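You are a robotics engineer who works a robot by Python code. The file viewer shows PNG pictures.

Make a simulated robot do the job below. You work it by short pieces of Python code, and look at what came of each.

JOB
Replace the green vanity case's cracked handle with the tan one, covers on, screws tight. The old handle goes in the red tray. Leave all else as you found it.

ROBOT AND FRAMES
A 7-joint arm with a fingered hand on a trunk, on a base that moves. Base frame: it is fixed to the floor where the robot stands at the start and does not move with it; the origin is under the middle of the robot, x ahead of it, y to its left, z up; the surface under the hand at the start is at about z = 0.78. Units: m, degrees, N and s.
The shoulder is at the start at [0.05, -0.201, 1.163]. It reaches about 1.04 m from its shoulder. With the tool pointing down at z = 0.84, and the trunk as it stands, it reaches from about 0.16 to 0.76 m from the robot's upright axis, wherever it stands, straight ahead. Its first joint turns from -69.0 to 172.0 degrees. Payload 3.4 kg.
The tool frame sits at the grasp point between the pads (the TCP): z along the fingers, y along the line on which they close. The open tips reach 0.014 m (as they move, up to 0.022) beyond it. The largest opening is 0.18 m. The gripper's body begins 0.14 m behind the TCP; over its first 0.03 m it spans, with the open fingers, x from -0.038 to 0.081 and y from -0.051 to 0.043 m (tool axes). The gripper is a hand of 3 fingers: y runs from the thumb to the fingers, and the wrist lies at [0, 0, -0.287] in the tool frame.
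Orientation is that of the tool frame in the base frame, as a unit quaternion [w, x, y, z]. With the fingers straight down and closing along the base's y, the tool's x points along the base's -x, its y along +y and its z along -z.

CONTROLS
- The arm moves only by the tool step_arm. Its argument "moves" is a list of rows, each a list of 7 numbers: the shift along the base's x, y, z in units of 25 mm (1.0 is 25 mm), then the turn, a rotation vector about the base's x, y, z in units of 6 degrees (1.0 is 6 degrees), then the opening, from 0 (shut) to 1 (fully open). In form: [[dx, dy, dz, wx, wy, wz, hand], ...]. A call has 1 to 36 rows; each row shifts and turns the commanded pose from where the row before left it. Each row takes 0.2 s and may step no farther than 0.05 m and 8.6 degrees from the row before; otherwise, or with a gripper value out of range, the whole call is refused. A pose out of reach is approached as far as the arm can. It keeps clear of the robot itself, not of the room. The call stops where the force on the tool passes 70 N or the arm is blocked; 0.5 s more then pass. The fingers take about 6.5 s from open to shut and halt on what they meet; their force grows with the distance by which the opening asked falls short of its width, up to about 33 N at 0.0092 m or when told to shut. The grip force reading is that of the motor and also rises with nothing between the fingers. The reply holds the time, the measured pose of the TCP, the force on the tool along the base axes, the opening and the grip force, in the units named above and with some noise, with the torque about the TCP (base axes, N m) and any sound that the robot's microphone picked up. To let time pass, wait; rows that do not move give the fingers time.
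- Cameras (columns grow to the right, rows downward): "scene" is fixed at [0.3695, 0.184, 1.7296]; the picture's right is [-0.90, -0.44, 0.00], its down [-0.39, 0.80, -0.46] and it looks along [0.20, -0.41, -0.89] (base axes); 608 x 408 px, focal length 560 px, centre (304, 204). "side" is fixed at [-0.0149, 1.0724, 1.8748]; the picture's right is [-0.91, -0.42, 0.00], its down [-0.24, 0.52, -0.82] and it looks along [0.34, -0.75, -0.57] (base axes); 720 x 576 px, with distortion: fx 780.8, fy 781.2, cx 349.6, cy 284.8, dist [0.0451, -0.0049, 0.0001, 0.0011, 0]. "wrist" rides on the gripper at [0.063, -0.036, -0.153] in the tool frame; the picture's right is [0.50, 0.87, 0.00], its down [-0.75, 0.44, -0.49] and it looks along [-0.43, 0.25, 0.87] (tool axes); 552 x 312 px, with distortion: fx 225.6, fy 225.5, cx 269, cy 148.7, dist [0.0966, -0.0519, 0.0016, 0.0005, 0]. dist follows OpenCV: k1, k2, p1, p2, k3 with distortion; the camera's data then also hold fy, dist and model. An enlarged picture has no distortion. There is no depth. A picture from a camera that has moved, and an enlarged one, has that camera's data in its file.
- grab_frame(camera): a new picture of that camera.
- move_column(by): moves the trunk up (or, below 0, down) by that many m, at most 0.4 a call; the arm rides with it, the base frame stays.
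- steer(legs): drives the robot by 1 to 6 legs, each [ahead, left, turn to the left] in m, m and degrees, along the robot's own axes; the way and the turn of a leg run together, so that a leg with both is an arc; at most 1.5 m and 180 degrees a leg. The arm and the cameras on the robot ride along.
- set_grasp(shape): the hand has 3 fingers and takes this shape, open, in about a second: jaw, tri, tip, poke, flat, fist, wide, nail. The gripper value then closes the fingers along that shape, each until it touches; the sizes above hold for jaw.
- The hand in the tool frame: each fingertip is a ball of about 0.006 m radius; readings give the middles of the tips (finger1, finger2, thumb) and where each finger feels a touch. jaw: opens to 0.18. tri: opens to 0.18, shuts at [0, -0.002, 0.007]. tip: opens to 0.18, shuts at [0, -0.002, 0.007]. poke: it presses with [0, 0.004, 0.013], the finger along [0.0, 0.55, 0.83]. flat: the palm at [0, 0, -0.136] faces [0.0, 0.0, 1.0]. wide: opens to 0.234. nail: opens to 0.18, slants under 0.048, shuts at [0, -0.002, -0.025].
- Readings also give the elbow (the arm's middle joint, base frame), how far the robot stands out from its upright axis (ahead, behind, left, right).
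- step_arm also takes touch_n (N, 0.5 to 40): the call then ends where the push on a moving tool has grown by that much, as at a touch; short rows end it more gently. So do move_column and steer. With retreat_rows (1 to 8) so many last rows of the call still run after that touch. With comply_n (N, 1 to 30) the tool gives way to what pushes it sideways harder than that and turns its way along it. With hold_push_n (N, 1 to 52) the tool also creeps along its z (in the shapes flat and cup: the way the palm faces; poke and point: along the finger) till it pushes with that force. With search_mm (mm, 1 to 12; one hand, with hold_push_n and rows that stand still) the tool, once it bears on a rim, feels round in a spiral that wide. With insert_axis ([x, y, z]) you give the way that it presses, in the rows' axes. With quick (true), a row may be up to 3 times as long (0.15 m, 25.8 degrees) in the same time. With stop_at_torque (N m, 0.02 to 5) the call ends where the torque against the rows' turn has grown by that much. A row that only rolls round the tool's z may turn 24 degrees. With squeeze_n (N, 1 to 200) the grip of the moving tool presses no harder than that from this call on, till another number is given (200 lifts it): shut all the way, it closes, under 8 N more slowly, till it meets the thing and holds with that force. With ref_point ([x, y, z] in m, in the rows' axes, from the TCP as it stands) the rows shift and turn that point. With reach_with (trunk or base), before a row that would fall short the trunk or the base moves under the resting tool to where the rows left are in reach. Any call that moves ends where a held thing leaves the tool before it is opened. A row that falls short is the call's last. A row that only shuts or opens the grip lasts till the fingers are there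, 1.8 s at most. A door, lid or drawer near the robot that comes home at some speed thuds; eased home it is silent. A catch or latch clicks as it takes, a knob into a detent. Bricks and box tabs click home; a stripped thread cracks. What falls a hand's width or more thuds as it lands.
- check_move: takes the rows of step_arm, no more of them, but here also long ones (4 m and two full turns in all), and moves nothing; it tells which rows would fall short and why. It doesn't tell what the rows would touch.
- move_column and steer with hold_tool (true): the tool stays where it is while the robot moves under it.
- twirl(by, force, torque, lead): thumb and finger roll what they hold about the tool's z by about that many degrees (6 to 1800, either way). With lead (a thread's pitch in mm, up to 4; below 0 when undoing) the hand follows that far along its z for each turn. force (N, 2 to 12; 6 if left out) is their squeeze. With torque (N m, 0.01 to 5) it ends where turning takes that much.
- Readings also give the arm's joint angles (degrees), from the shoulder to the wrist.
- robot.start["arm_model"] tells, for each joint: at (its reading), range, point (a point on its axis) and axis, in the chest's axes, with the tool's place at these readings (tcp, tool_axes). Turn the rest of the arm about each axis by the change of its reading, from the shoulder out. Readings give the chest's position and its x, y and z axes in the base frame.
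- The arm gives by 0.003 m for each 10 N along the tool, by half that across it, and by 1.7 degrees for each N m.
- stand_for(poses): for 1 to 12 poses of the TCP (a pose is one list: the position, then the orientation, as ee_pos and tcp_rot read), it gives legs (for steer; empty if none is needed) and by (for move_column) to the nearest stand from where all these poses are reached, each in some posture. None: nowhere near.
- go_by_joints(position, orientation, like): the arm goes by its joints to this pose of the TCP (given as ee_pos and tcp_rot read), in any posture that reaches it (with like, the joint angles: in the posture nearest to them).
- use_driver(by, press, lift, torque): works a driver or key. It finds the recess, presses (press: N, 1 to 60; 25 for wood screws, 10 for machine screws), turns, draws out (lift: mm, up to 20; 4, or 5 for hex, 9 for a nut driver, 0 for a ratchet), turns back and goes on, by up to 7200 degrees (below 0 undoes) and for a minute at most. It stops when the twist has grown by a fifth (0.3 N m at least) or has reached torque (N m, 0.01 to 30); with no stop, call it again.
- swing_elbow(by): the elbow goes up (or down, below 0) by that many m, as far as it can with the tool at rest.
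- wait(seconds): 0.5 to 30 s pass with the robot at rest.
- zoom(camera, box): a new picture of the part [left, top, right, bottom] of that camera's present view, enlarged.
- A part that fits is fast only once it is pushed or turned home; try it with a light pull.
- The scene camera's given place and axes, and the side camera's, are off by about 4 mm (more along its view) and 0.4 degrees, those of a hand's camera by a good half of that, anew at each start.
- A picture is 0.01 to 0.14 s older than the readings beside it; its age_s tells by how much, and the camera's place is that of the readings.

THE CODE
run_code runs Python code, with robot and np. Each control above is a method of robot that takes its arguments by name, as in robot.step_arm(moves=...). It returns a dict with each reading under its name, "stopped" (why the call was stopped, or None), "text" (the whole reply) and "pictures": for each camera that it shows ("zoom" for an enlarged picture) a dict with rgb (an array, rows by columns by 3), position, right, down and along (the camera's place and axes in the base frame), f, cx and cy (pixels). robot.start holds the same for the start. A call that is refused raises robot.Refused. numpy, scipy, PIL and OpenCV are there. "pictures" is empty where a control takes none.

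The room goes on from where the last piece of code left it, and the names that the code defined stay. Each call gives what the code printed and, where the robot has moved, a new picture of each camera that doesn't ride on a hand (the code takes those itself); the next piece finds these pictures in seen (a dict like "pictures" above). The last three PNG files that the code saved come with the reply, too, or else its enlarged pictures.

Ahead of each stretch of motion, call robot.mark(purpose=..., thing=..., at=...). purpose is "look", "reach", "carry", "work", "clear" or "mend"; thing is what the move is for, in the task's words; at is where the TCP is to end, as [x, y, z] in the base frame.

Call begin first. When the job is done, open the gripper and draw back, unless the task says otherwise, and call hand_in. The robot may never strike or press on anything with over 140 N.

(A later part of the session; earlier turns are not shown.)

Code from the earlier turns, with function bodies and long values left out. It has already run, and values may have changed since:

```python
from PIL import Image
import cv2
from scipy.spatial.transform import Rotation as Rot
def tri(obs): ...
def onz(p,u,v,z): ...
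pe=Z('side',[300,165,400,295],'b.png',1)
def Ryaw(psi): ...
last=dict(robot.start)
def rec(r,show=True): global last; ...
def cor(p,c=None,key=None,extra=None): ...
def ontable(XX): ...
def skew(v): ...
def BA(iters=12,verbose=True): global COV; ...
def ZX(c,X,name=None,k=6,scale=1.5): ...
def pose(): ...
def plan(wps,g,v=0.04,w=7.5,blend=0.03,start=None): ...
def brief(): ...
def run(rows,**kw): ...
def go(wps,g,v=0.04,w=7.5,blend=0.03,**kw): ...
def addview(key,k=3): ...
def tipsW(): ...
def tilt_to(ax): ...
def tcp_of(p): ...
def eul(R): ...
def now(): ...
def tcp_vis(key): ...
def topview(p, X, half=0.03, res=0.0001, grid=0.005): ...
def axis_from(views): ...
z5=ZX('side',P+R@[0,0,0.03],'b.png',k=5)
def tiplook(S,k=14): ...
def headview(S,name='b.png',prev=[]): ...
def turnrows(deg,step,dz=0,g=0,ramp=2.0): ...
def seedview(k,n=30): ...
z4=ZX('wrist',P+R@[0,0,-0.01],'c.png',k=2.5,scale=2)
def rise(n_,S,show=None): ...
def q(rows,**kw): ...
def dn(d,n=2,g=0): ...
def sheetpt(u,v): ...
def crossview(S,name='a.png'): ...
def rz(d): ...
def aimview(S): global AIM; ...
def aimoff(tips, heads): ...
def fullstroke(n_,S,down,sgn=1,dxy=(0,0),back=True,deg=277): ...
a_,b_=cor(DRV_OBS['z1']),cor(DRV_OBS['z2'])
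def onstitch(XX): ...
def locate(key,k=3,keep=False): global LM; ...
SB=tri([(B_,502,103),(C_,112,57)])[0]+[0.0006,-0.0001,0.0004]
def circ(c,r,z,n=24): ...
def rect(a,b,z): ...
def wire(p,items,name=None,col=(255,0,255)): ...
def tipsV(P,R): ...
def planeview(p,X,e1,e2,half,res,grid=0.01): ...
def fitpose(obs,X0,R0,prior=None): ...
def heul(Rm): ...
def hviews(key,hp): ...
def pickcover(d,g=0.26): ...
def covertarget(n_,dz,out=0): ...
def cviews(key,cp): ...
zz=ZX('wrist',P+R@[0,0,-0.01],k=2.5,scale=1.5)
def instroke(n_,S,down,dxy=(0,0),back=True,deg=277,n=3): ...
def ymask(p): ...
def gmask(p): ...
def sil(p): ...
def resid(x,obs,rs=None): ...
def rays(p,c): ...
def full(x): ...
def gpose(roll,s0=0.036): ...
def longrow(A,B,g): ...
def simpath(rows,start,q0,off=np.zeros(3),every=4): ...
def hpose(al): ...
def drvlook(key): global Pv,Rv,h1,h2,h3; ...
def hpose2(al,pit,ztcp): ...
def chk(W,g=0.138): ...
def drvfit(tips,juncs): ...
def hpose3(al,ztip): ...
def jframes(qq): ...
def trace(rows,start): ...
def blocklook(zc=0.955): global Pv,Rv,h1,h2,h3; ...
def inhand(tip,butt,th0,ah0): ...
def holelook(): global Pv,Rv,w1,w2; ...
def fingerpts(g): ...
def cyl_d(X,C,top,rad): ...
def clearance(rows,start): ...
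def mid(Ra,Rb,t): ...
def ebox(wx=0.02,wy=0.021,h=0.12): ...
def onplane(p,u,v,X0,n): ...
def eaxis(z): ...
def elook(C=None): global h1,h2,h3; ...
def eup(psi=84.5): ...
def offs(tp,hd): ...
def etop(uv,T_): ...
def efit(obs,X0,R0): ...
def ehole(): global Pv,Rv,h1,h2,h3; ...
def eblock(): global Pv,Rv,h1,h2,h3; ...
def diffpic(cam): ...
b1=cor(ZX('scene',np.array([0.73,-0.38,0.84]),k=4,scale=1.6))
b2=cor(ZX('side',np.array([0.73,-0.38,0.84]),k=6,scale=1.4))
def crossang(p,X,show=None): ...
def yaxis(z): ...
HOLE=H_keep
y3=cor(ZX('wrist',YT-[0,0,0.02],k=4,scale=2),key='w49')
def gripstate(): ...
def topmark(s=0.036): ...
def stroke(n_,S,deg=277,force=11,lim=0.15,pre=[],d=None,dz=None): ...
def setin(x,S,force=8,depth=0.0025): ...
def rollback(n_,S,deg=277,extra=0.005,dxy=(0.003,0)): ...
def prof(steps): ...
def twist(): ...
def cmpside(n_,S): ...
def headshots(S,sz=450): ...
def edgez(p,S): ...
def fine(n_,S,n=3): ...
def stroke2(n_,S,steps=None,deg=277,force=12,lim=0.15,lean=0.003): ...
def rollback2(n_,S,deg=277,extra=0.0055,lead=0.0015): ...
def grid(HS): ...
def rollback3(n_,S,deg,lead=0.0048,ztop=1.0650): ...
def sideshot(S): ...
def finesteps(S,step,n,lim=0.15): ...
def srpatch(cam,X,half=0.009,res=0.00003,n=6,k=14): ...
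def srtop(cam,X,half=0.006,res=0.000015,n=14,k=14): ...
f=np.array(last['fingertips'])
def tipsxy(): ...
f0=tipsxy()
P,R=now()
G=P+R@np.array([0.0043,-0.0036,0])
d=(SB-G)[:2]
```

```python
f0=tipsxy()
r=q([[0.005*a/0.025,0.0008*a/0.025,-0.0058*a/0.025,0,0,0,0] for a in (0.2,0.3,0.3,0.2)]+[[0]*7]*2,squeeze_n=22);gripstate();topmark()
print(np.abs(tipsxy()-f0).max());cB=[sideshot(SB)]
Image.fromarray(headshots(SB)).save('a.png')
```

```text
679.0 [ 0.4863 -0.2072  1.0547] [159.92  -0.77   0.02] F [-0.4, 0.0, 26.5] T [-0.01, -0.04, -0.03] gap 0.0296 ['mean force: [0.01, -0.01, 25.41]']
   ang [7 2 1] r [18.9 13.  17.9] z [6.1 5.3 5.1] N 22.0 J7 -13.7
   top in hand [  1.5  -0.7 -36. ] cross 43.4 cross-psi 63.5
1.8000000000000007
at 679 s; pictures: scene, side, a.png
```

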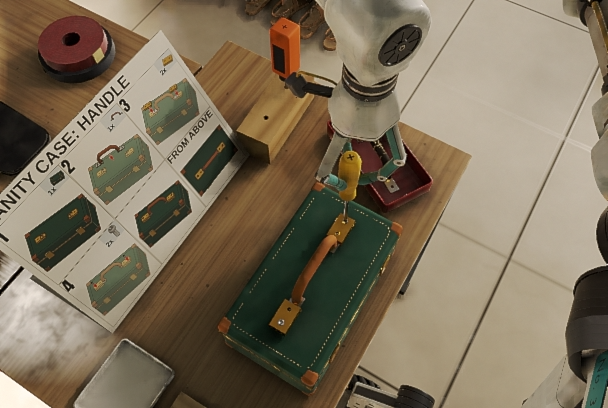

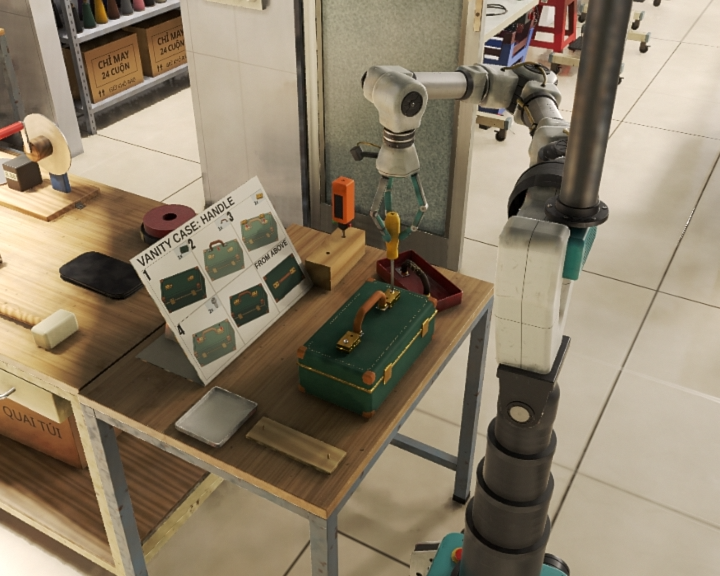

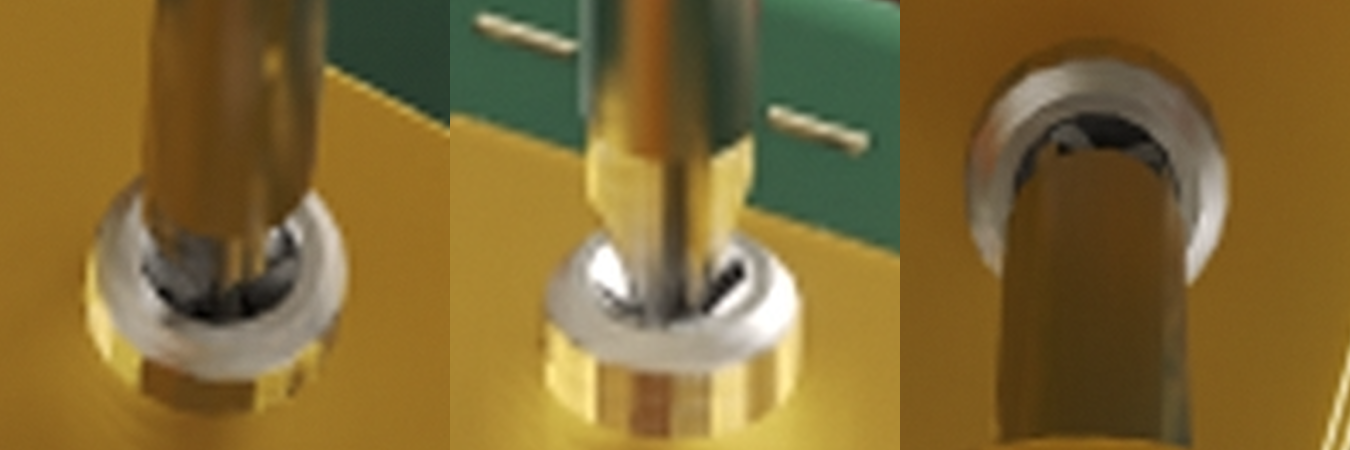

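```python
for i in range(2):
    r=q([[0,0,0,0,0,-a/6,0] for a in (3,4,4,2)]);gripstate();topmark();cB.append(sideshot(SB))
    f=np.array(last['fingertips']);a=(np.degrees(np.arctan2(f[:,1],f[:,0]))-[30,150,-90])
    if a.sum()<-18 or last['finger_gap']<0.025: break
Image.fromarray(np.hstack(cB)).save('a.png');Image.fromarray(headshots(SB)).save('b.png')
```

```text
680.3 [ 0.486  -0.2075  1.0554] [147.17  -0.55   0.01] F [0.5, -0.6, 25.0] T [0.01, -0.09, 0.02] gap 0.0297 []
   ang [ 2 -4  1] r [18.6 11.8 17.9] z [5.6 5.4 5.1] N 21.9 J7 -0.9
   top in hand [  1.6  -0.5 -36. ] cross 32.0 cross-psi 64.8
681.5 [ 0.4855 -0.2076  1.0552] [134.32  -0.74  -0.18] F [0.0, -0.4, 25.3] T [-0.03, -0.05, 0.1] gap 0.0297 []
   ang [ 2 -4  1] r [18.6 11.8 17.9] z [5.6 5.4 5.1] N 22.1 J7 12.2
   top in hand [  1.8  -0.7 -36. ] cross 19.8 cross-psi 65.5
at 681 s; pictures: scene, side, a.png, b.png
```

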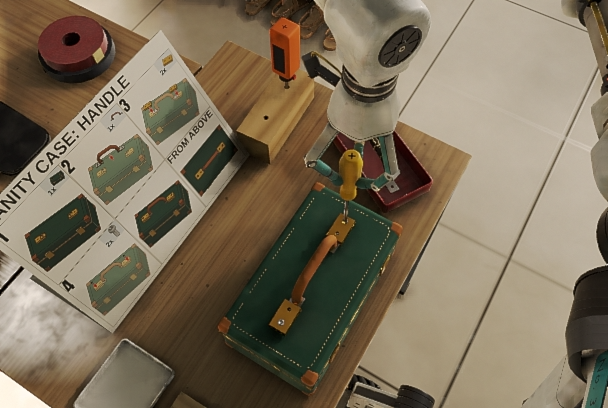

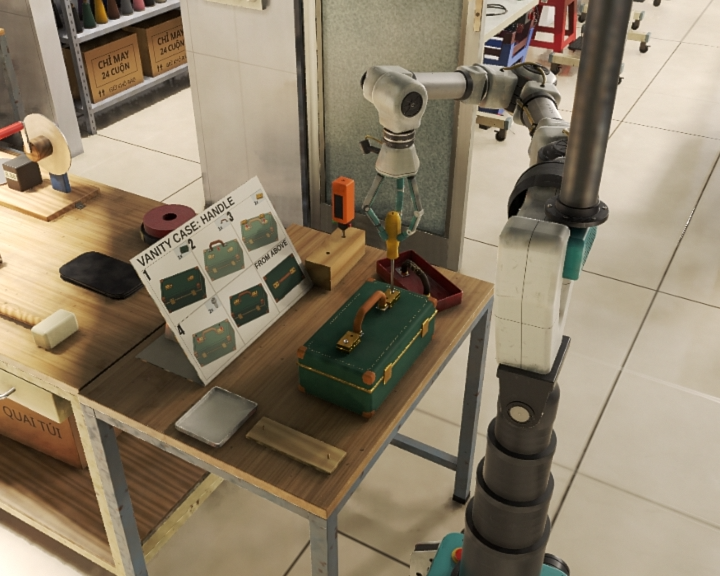

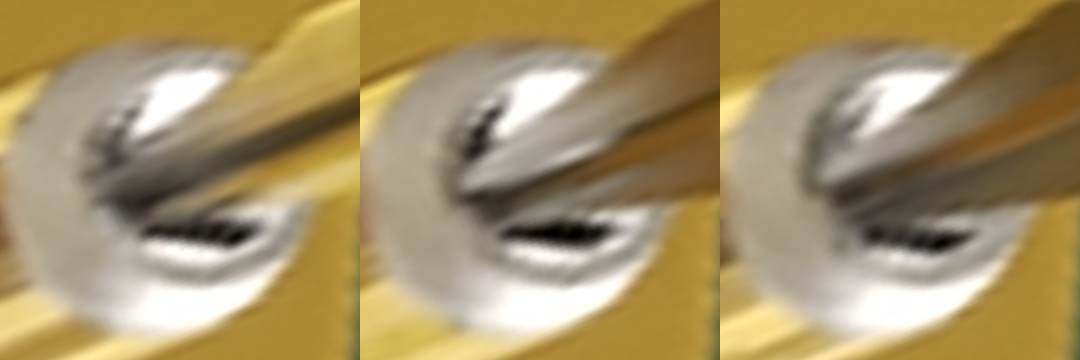

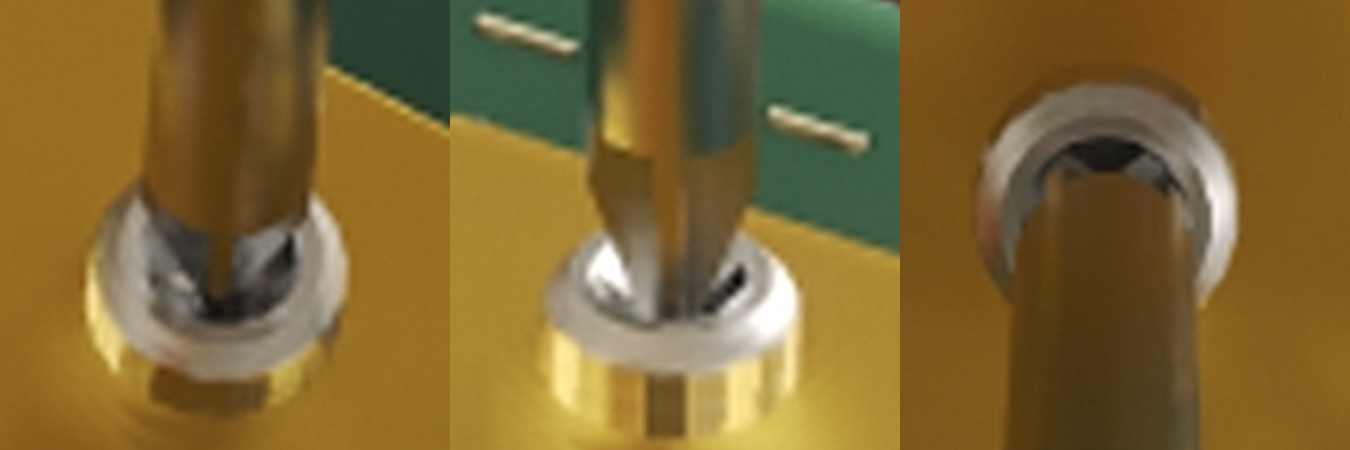

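```python
def step_cw(S,steps,cv):
    r=q([[0,0,0,0,0,-a/6,0] for a in steps]);gripstate();topmark();cv.append(sideshot(S))
    f=np.array(last['fingertips']);return (np.degrees(np.arctan2(f[:,1],f[:,0]))-[30,150,-90]).sum()
r=rec(robot.wait(seconds=0.5),False);print(r['torque'])
Image.fromarray(np.hstack([srtop('wrist',SB,n=6),srtop('side',SB,n=8)])).save('a.png')
```

```text
[-0.02, -0.04, 0.03]
wrist [-0.2201  0.0682]
side [ 0.5188 -1.3252]
at 682 s; pictures: scene, side, a.png
```

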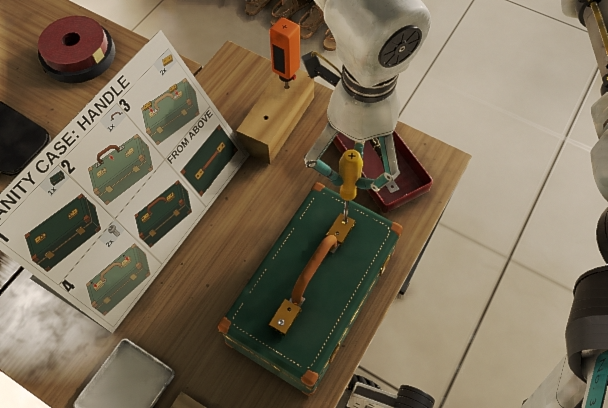

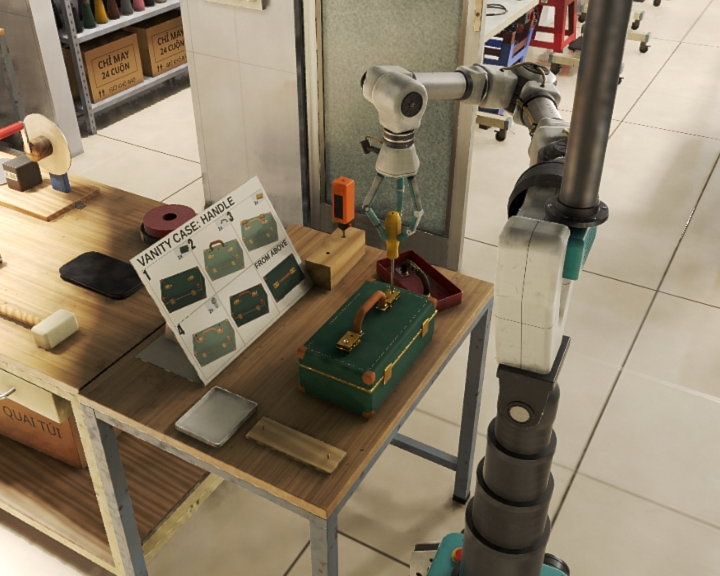

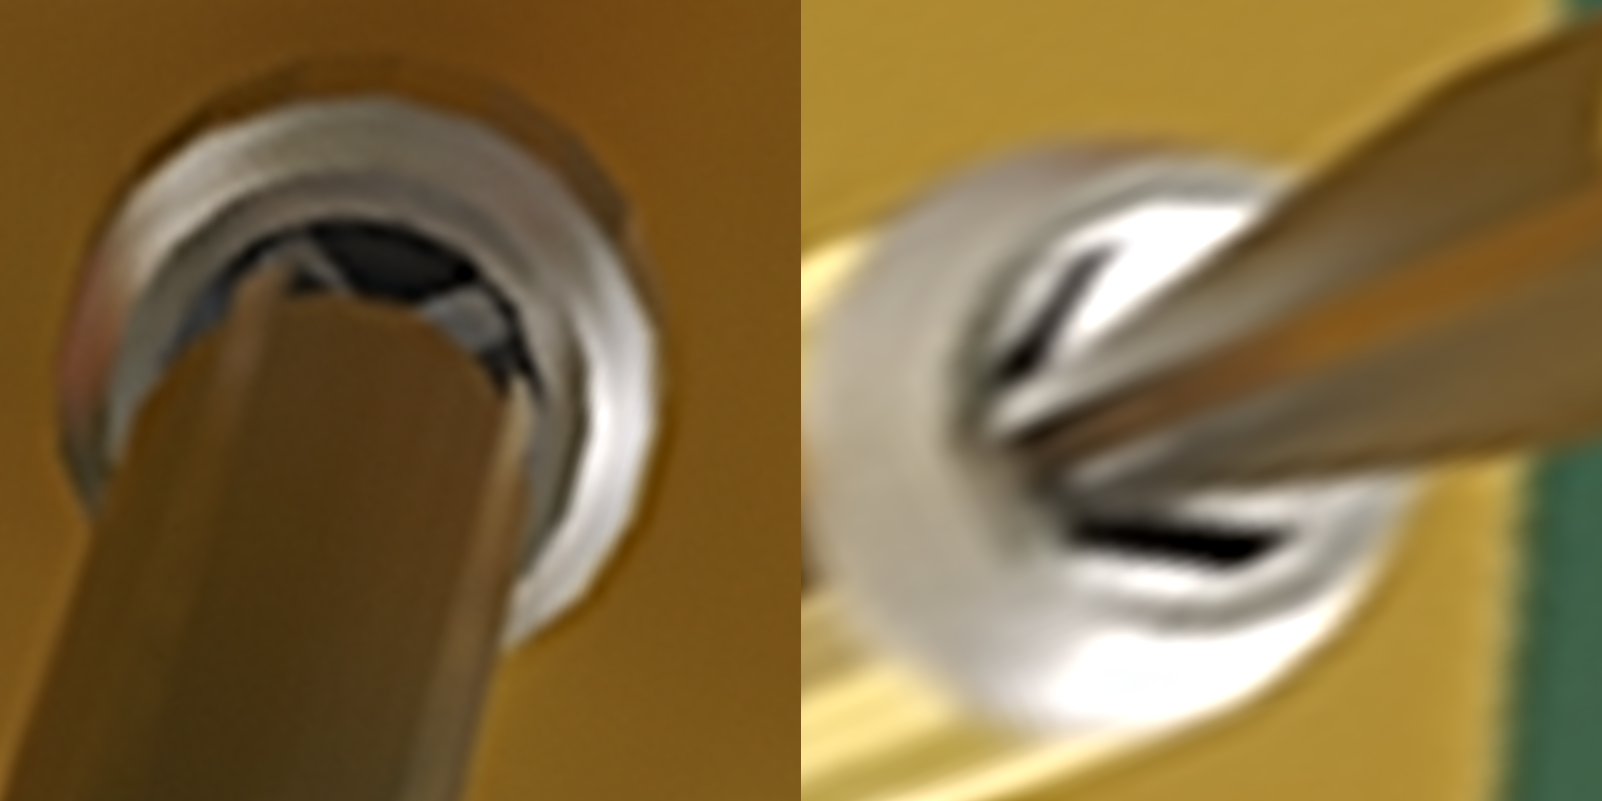

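```python
step_cw(SB,(3,4,4,2),cB)
Image.fromarray(np.hstack(cB)).save('b.png')
Image.fromarray(np.hstack([srtop('wrist',SB,n=6),srtop('side',SB,n=8)])).save('a.png')
```

```text
683.3 [ 0.4857 -0.2077  1.0557] [120.8   -0.61  -0.08] F [-0.1, -0.3, 25.1] T [-0.02, -0.04, -0.01] gap 0.03 []
   ang [6 3 1] r [19.  12.9 17.9] z [5.6 4.6 5.1] N 21.9 J7 25.7
   top in hand [  1.2  -0.5 -36. ] cross 4.7 cross-psi 63.9
wrist [-0.1991  0.1207]
side [ 0.5188 -1.3252]
at 683 s; pictures: scene, side, b.png, a.png
```

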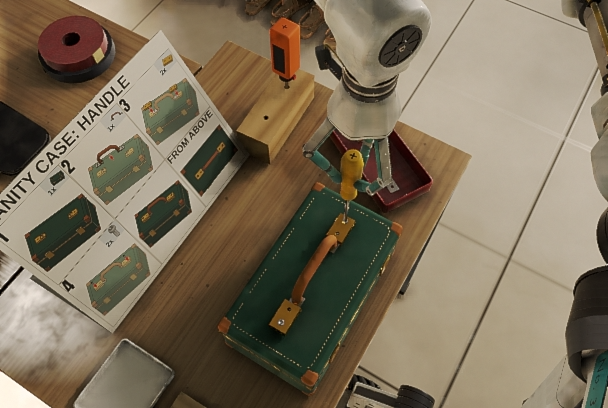

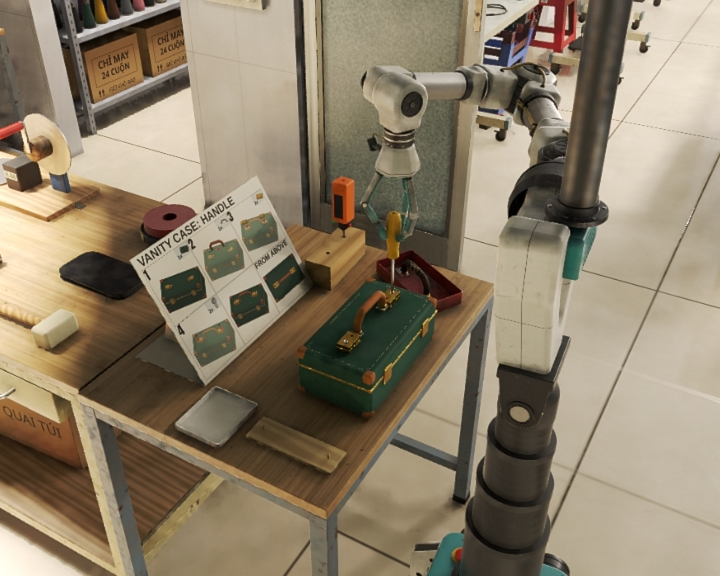

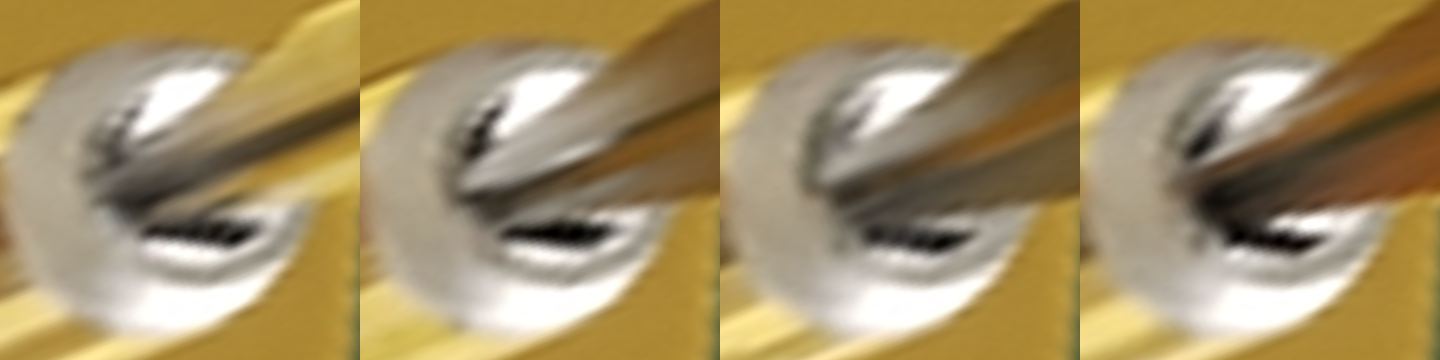

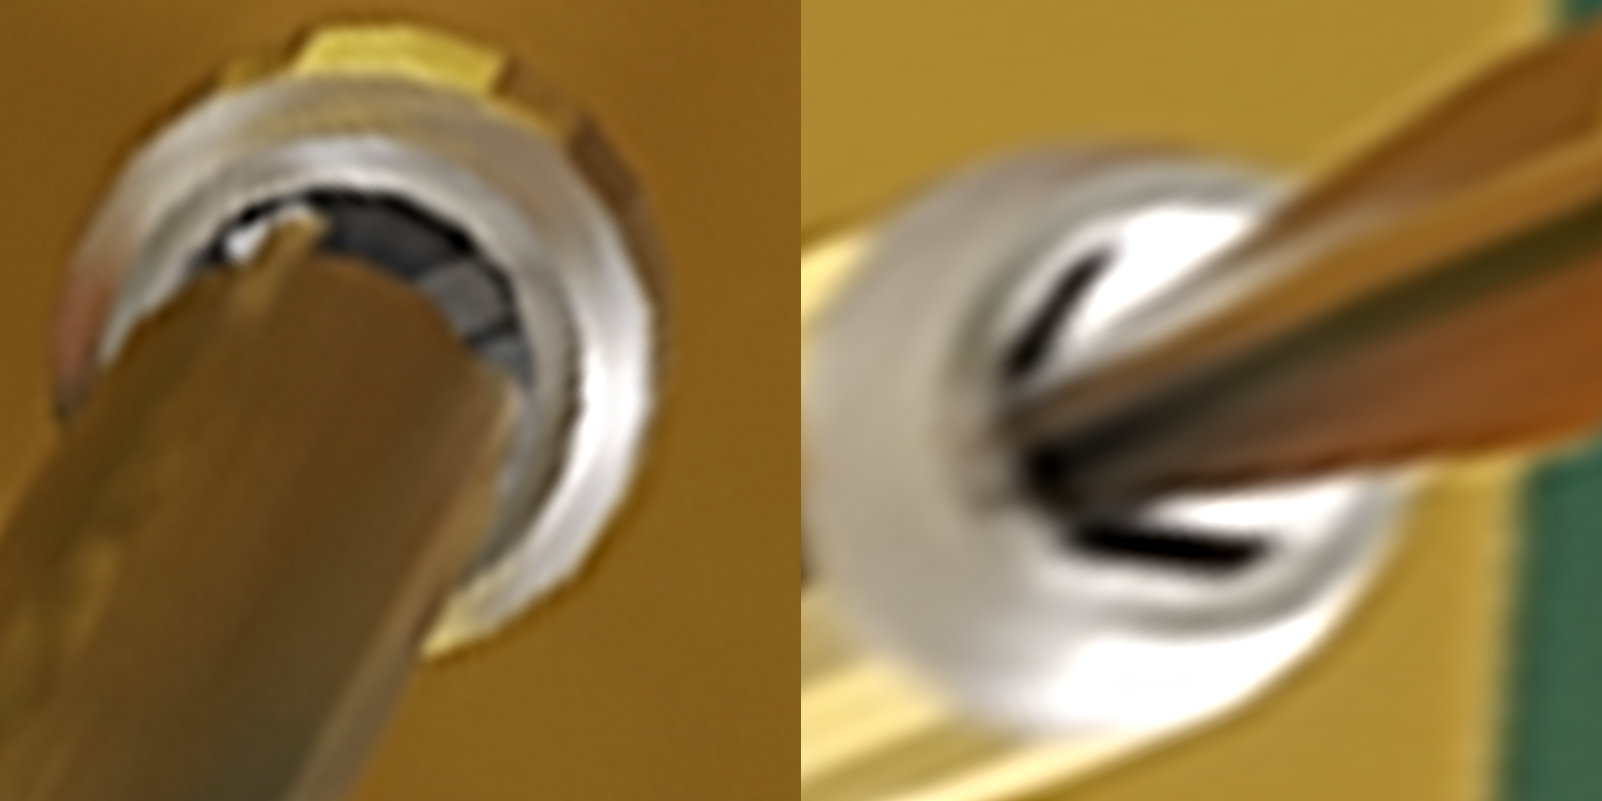

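```python
robot.mark(purpose='clear',thing='screwdriver out of the right screw',at=[0.486,-0.208,1.066])
r=q([[0,0,a/0.025,0,0,0,0] for a in (0.003,0.006,0.007,0.006)],squeeze_n=15);gripstate();topmark();print(rise('B',SB))
aimview(SB)
```

```text
684.5 [ 0.4844 -0.2109  1.0672] [120.81  -0.2   -0.31] F [-0.5, -0.4, -1.2] T [0.02, -0.01, 0.01] gap 0.0283 []
   ang [5 3 0] r [19.4 12.5 19.7] z [5.8 6.  6.1] N 15.5 J7 26.3
   top in hand [  3.2  -1.5 -36. ] cross 5.1 cross-psi 64.3
(0.0, 0.0, 0.91)
at 685 s; pictures: scene, side, a.png
```

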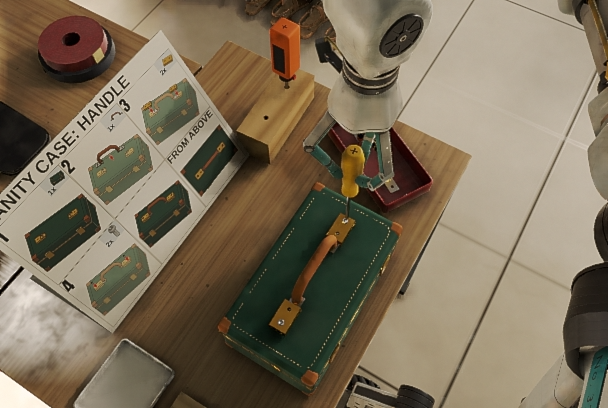

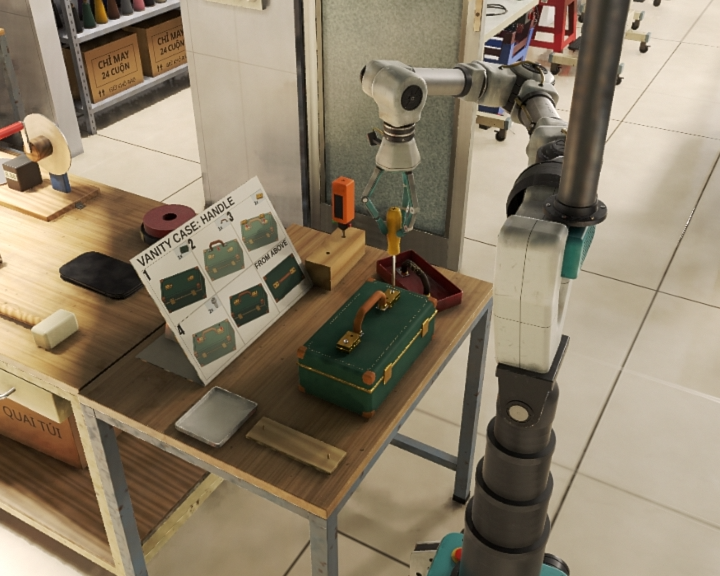

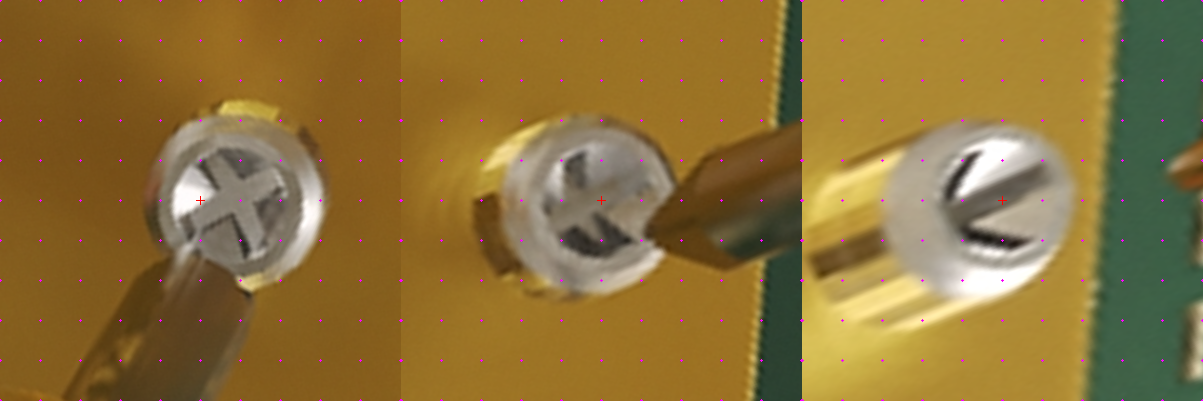

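```python
x=aimoff([(215,262),(648,235),(1175,175)],[(232,200),(600,202),(998,200)])
P,R=now();yt=R.T@(SB+x-P);print('yt',yt)
ax_=yt-np.array([0.0032,-0.0015,-0.036]);ax_/=np.linalg.norm(ax_);print('axis in hand',ax_)
Rh=Ryaw(171);a_w=Rh@ax_;v=np.cross(a_w,[0,0,-1]);Rh=Rot.from_rotvec(v).as_matrix()@Rh;print(eul(Rh))
Ph=HOLE+[0,0,0.007]-Rh@yt;print(Ph)
rows=plan([([P[0]+0.01,P[1]-0.007,1.085],None),([Ph[0]-0.005,Ph[1]+0.004,1.06],Rh),(Ph,Rh)],0,v=0.028,w=7.5,blend=0.025,start=(P,R))
lr=np.array(rows[-1]);rows=rows[:-1]+[list(lr*0.65),list(lr*0.35)]
tr=trace(rows,(P,R));print(len(rows));print(np.array([p+r_@yt for p,r_ in tr]).round(3))
print(clearance([r_[:6]+[0.13] for r_ in rows],(P,R))[1])
t=robot.check_move(moves=rows)['text'];print(t[:120])
```

```text
tip-head mm [-2.2  0.2  6.6] res [-0.4  0.2  0.4 -0.5 -0.   0.3]
yt [-0.0041 -0.0012  0.1506]
axis in hand [-0.0393  0.0016  0.9992]
[170.99  -2.24  -0.26]
[ 0.7206 -0.3729  1.0062]
15
[[ 0.489 -0.211  0.925]
 [ 0.504 -0.221  0.933]
 [ 0.526 -0.237  0.931]
 [ 0.549 -0.253  0.928]
 [ 0.572 -0.268  0.926]
 [ 0.594 -0.284  0.923]
 [ 0.617 -0.299  0.921]
 [ 0.64  -0.315  0.918]
 [ 0.662 -0.33   0.916]
 [ 0.685 -0.346  0.913]
 [ 0.707 -0.361  0.908]
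 [ 0.72  -0.369  0.887]
 [ 0.722 -0.371  0.866]
 [ 0.722 -0.372  0.859]
 [ 0.723 -0.372  0.856]]
[288. 273. 244. 217. 190. 165. 141. 119. 101.  83.  67.  49.  39.  37.  36.]
every row is in reach
fingertips at the last pose, as now bent (base frame): [[0.735, -0.384, 1.0], [0.71, -0.375, 0.999
at 685 s; pictures: scene, side
```

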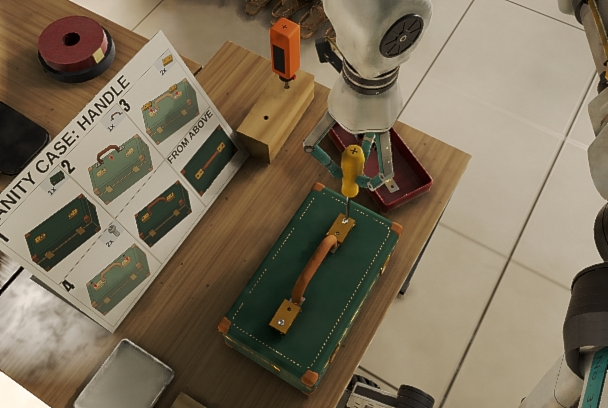

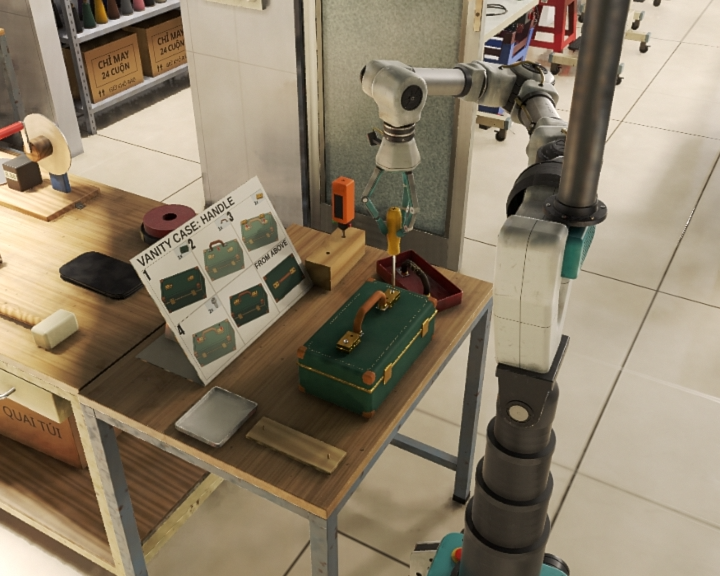

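```python
def unwrap(p,top,axis,phi,half=62):
    # hexagonal handle unrolled: columns = azimuth from phi, rows = mm below the top
    e1=np.array([np.cos(np.radians(phi)),np.sin(np.radians(phi)),0]);e1-=axis*(e1@axis);e1/=np.linalg.norm(e1);e2=np.cross(-axis,e1)
    az=np.arange(0,360,0.4);s=np.arange(0.008,0.085,0.0003)
    A,Sg=np.meshgrid(np.radians(az),s);rad=np.interp(Sg,[0,0.012,0.052,0.08,0.1],[0.0105,0.0138,0.0138,0.0105,0.012])
    n=np.cos(A)[...,None]*e1+np.sin(A)[...,None]*e2;X=top+Sg[...,None]*axis+rad[...,None]*n
    D=X-np.array(p['position']);zc=D@np.array(p['along']);u=p['cx']+p['f']*(D@np.array(p['right']))/zc;v=p['cy']+p['f']*(D@np.array(p['down']))/zc
    im=cv2.remap(p['rgb'],u.astype(np.float32),v.astype(np.float32),cv2.INTER_LINEAR)
    h=-D-((-D)@axis)[...,None]*axis;h/=np.linalg.norm(h,axis=2)[...,None]
    im[(h*n).sum(2)<np.cos(np.radians(half))]=0;return im
P,R=now();top=P+R@np.array([0.0032,-0.0015,-0.036])
ims=[]
for p in (pe,a_,b_,zz,z4,z5):
    t=cv2.resize(p['rgb'],(600,int(600*p['rgb'].shape[0]/p['rgb'].shape[1])));im=np.zeros((480,600,3),np.uint8);im[:t.shape[0]]=t[:480];ims.append(im)
Image.fromarray(np.vstack([np.hstack(ims[:3]),np.hstack(ims[3:])])).save('a.png')
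ims=[]
for c,k in (('scene',6),('side',10),('wrist',3)):
    p=ZX(c,P-[0,0,0.01],k=k,scale=1);t=cv2.resize(p['rgb'],(600,int(600*p['rgb'].shape[0]/p['rgb'].shape[1])));im=np.zeros((480,600,3),np.uint8);im[:t.shape[0]]=t[:480];ims.append(im)
for p in (b1,b2,y3):
    t=cv2.resize(p['rgb'],(600,int(600*p['rgb'].shape[0]/p['rgb'].shape[1])));im=np.zeros((480,600,3),np.uint8);im[:t.shape[0]]=t[:480];ims.append(im)
Image.fromarray(np.vstack([np.hstack(ims[:3]),np.hstack(ims[3:])])).save('b.png')
sc=cor(seen['scene']) if False else None
for a,b in (((161,30),(258,177)),((243,144),(312,287))):
    print(tri([(seen['scene'],*a),(seen['side'],*b)]))
```

```text
(array([ 0.8664, -0.3187,  1.0481]), array([0.008, 0.008]))
(array([ 0.7558, -0.3463,  0.7509]), array([0.0133, 0.0133]))
at 685 s; pictures: a.png, b.png
```

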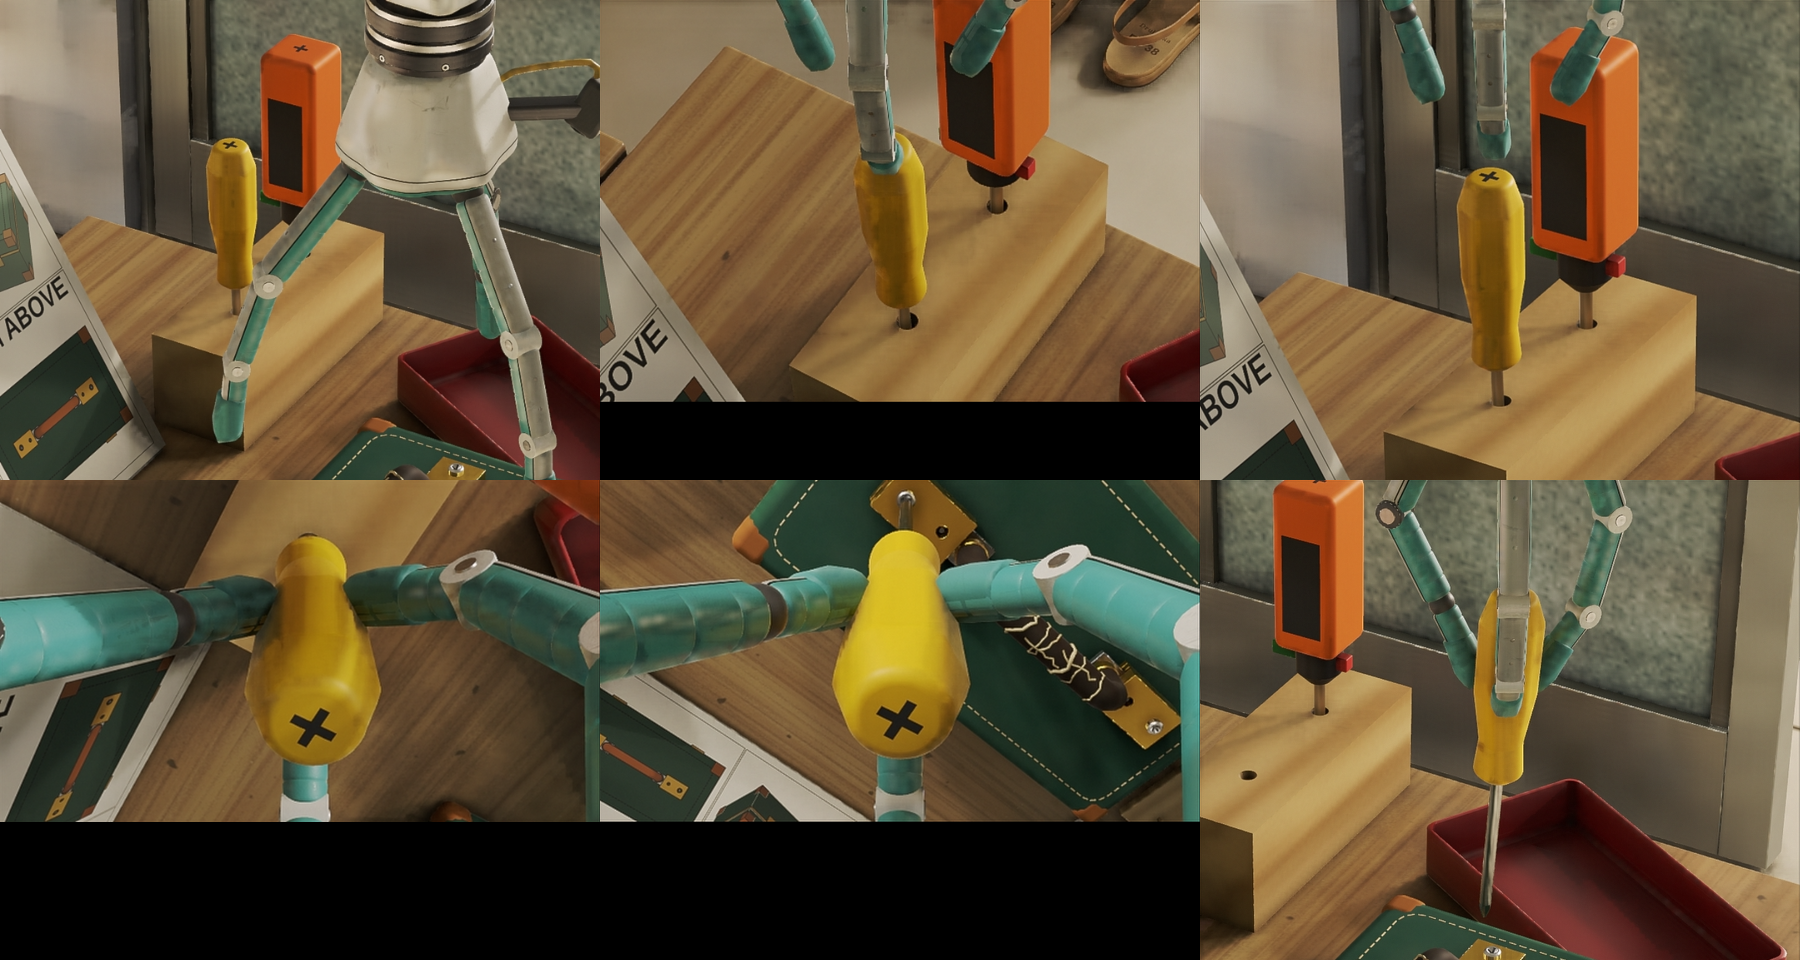

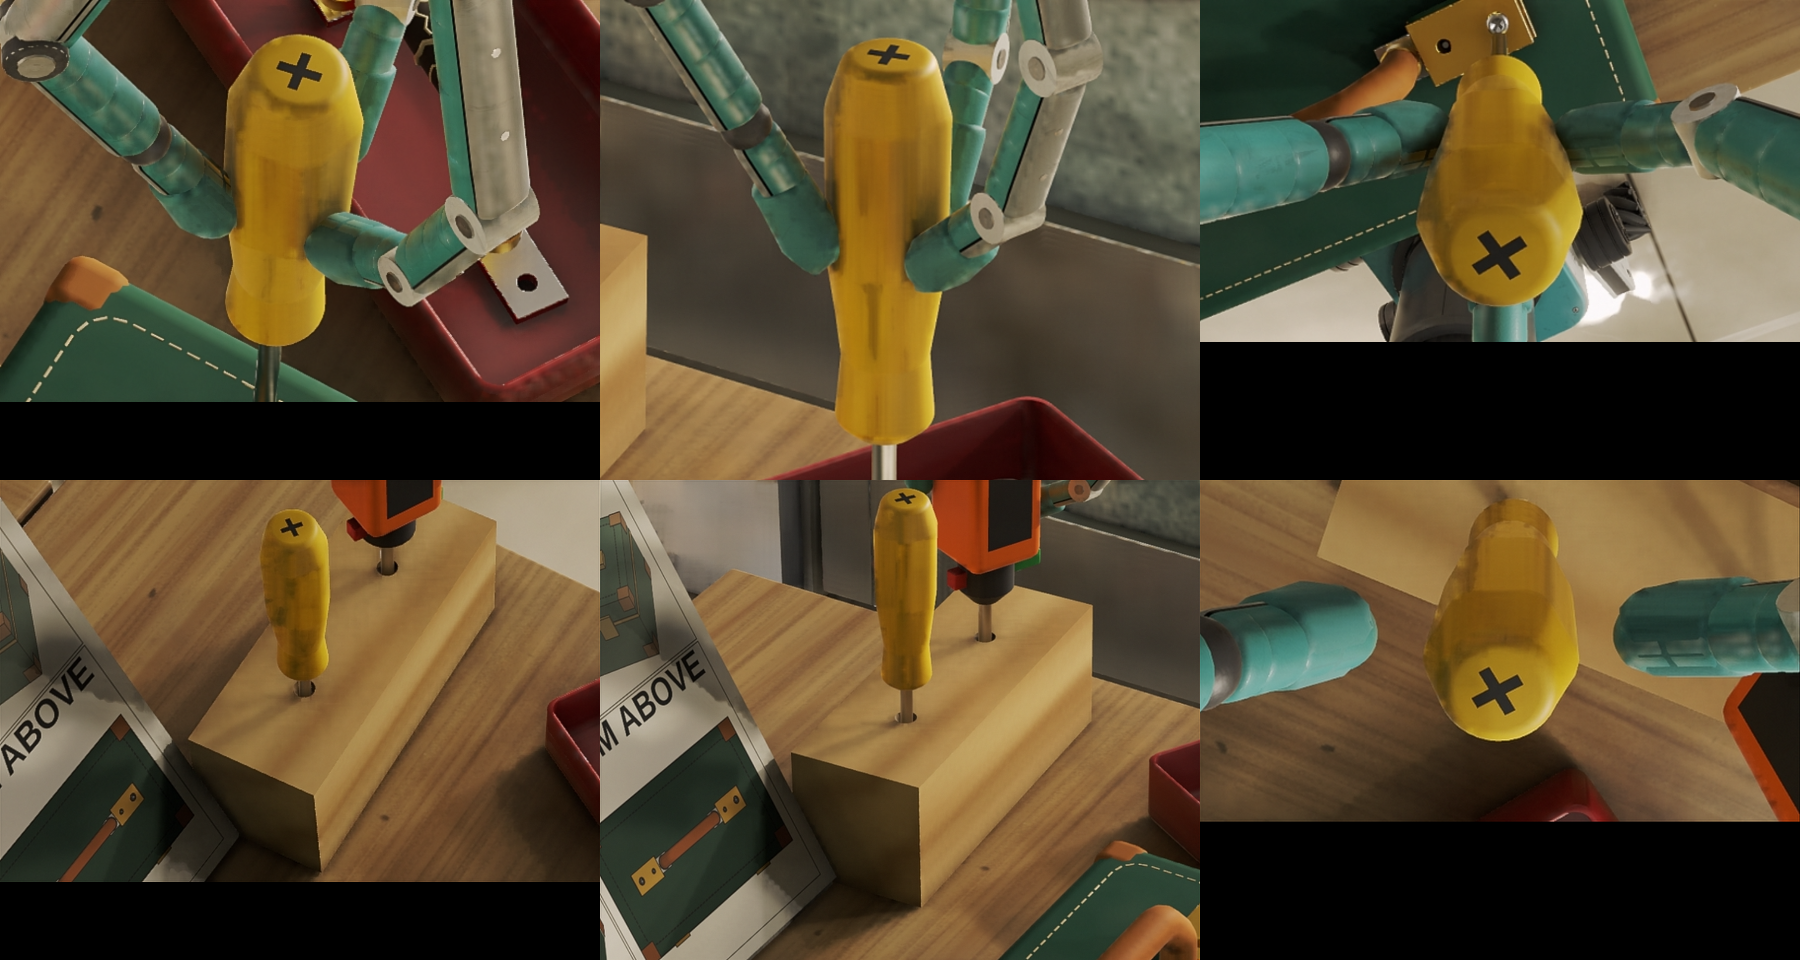

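```python
def ax_from(p,tp,sh,off,ztop=0.975,zsh=0.856):
    s=p['rgb'].shape[1]/600;f=lambda t:((t[0]-off[0])*s,(t[1]-off[1])*s)
    T_=onz(p,*f(tp),ztop);B_=onz(p,*f(sh),zsh);a=B_-T_;return T_,a/np.linalg.norm(a)
U=[]
for p,tp,sh,off,phi in ((pe,(230,145),(236,310),(0,0),-5),(b_,(1489,176),(1498,400),(1200,0),-5),(b2,(905,498),(906,716),(600,480),-39),(b1,(291,528),(305,688),(0,480),-39)):
    T_,a=ax_from(p,tp,sh,off,zsh=0.849);print(T_,a);U.append(unwrap(p,T_,a,phi,70))
p=cor(ZX('side',P-[0,0,0.01],k=10,scale=1));U.append(unwrap(p,top,R@ax_,120.8+154,70))
def enh(im):
    g=im.astype(np.float32)[...,0];m=g>0;mu=np.median(g[m]);return np.clip((g/mu-0.55)*330,0,255).astype(np.uint8)
Image.fromarray(np.vstack([enh(u) for u in U])).save('a.png')
```

```text
[ 0.7048 -0.3885  0.975 ] [-0.0067 -0.0278 -0.9996]
[ 0.7203 -0.3909  0.975 ] [-0.0152 -0.0127 -0.9998]
[ 0.718  -0.3669  0.975 ] [ 0.0398 -0.047  -0.9981]
[ 0.7179 -0.3661  0.975 ] [ 0.0353 -0.046  -0.9983]
at 685 s; pictures: a.png
```

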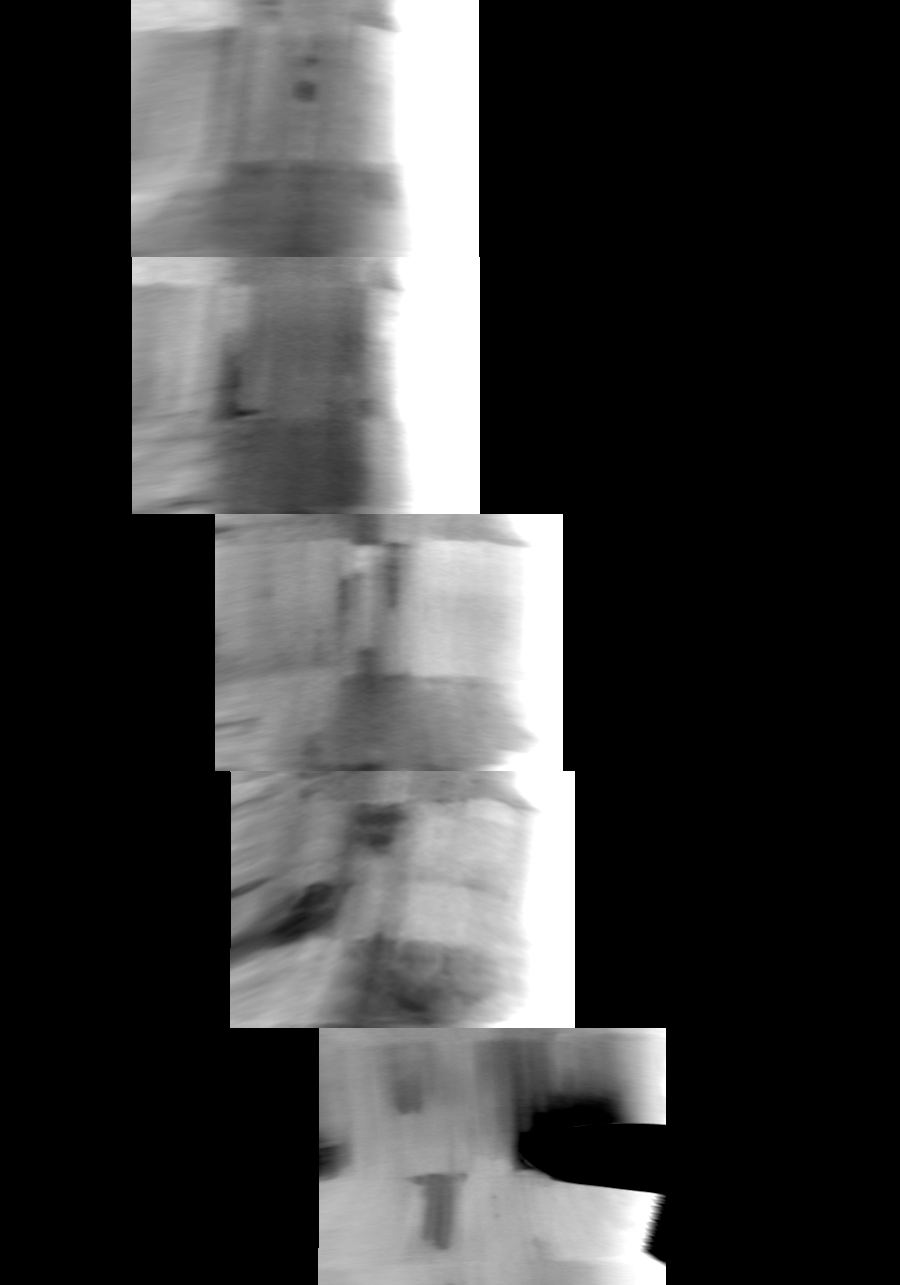

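```python
P,R=now()
Rh=Ryaw(188);a_w=Rh@ax_;v=np.cross(a_w,[0,0,-1]);Rh=Rot.from_rotvec(v).as_matrix()@Rh
Ph=HOLE+[0,0,0.007]-Rh@yt
print('clear at bottom',clearance([[0,0,0,0,0,0,0.24]],(Ph-[0,0,0.07],Rh))[1])
rows=plan([([P[0]+0.01,P[1]-0.007,1.085],None),([Ph[0]-0.005,Ph[1]+0.004,1.06],Rh),(Ph,Rh)],0,v=0.028,w=7.5,blend=0.025,start=(P,R))
lr=np.array(rows[-1]);rows=rows[:-1]+[list(lr*0.65),list(lr*0.35)]
t=robot.check_move(moves=rows+dn(0.07,3))['text'];print(t[:60])
assert t.startswith('every row')
robot.mark(purpose='carry',thing='screwdriver back to its hole in the block',at=[float(Ph[0]),float(Ph[1]),0.936])
r=q(rows);gripstate();topmark();aimview(HOLE)
```

```text
clear at bottom [34.]
every row is in reach
fingertips at the last pose, as now be
688.0 [ 0.7219 -0.3714  1.0055] [-171.86   -2.05    0.3 ] F [0.0, 0.4, -0.5] T [0.01, -0.02, -0.01] gap 0.0285 []
   ang [ 5 -3  0] r [19.4 13.  19.7] z [5.8 6.2 6.1] N 15.2 J7 -84.4
   top in hand [  2.9  -1.2 -35.9] cross -18.0 cross-psi 63.9
at 688 s; pictures: scene, side, a.png
```

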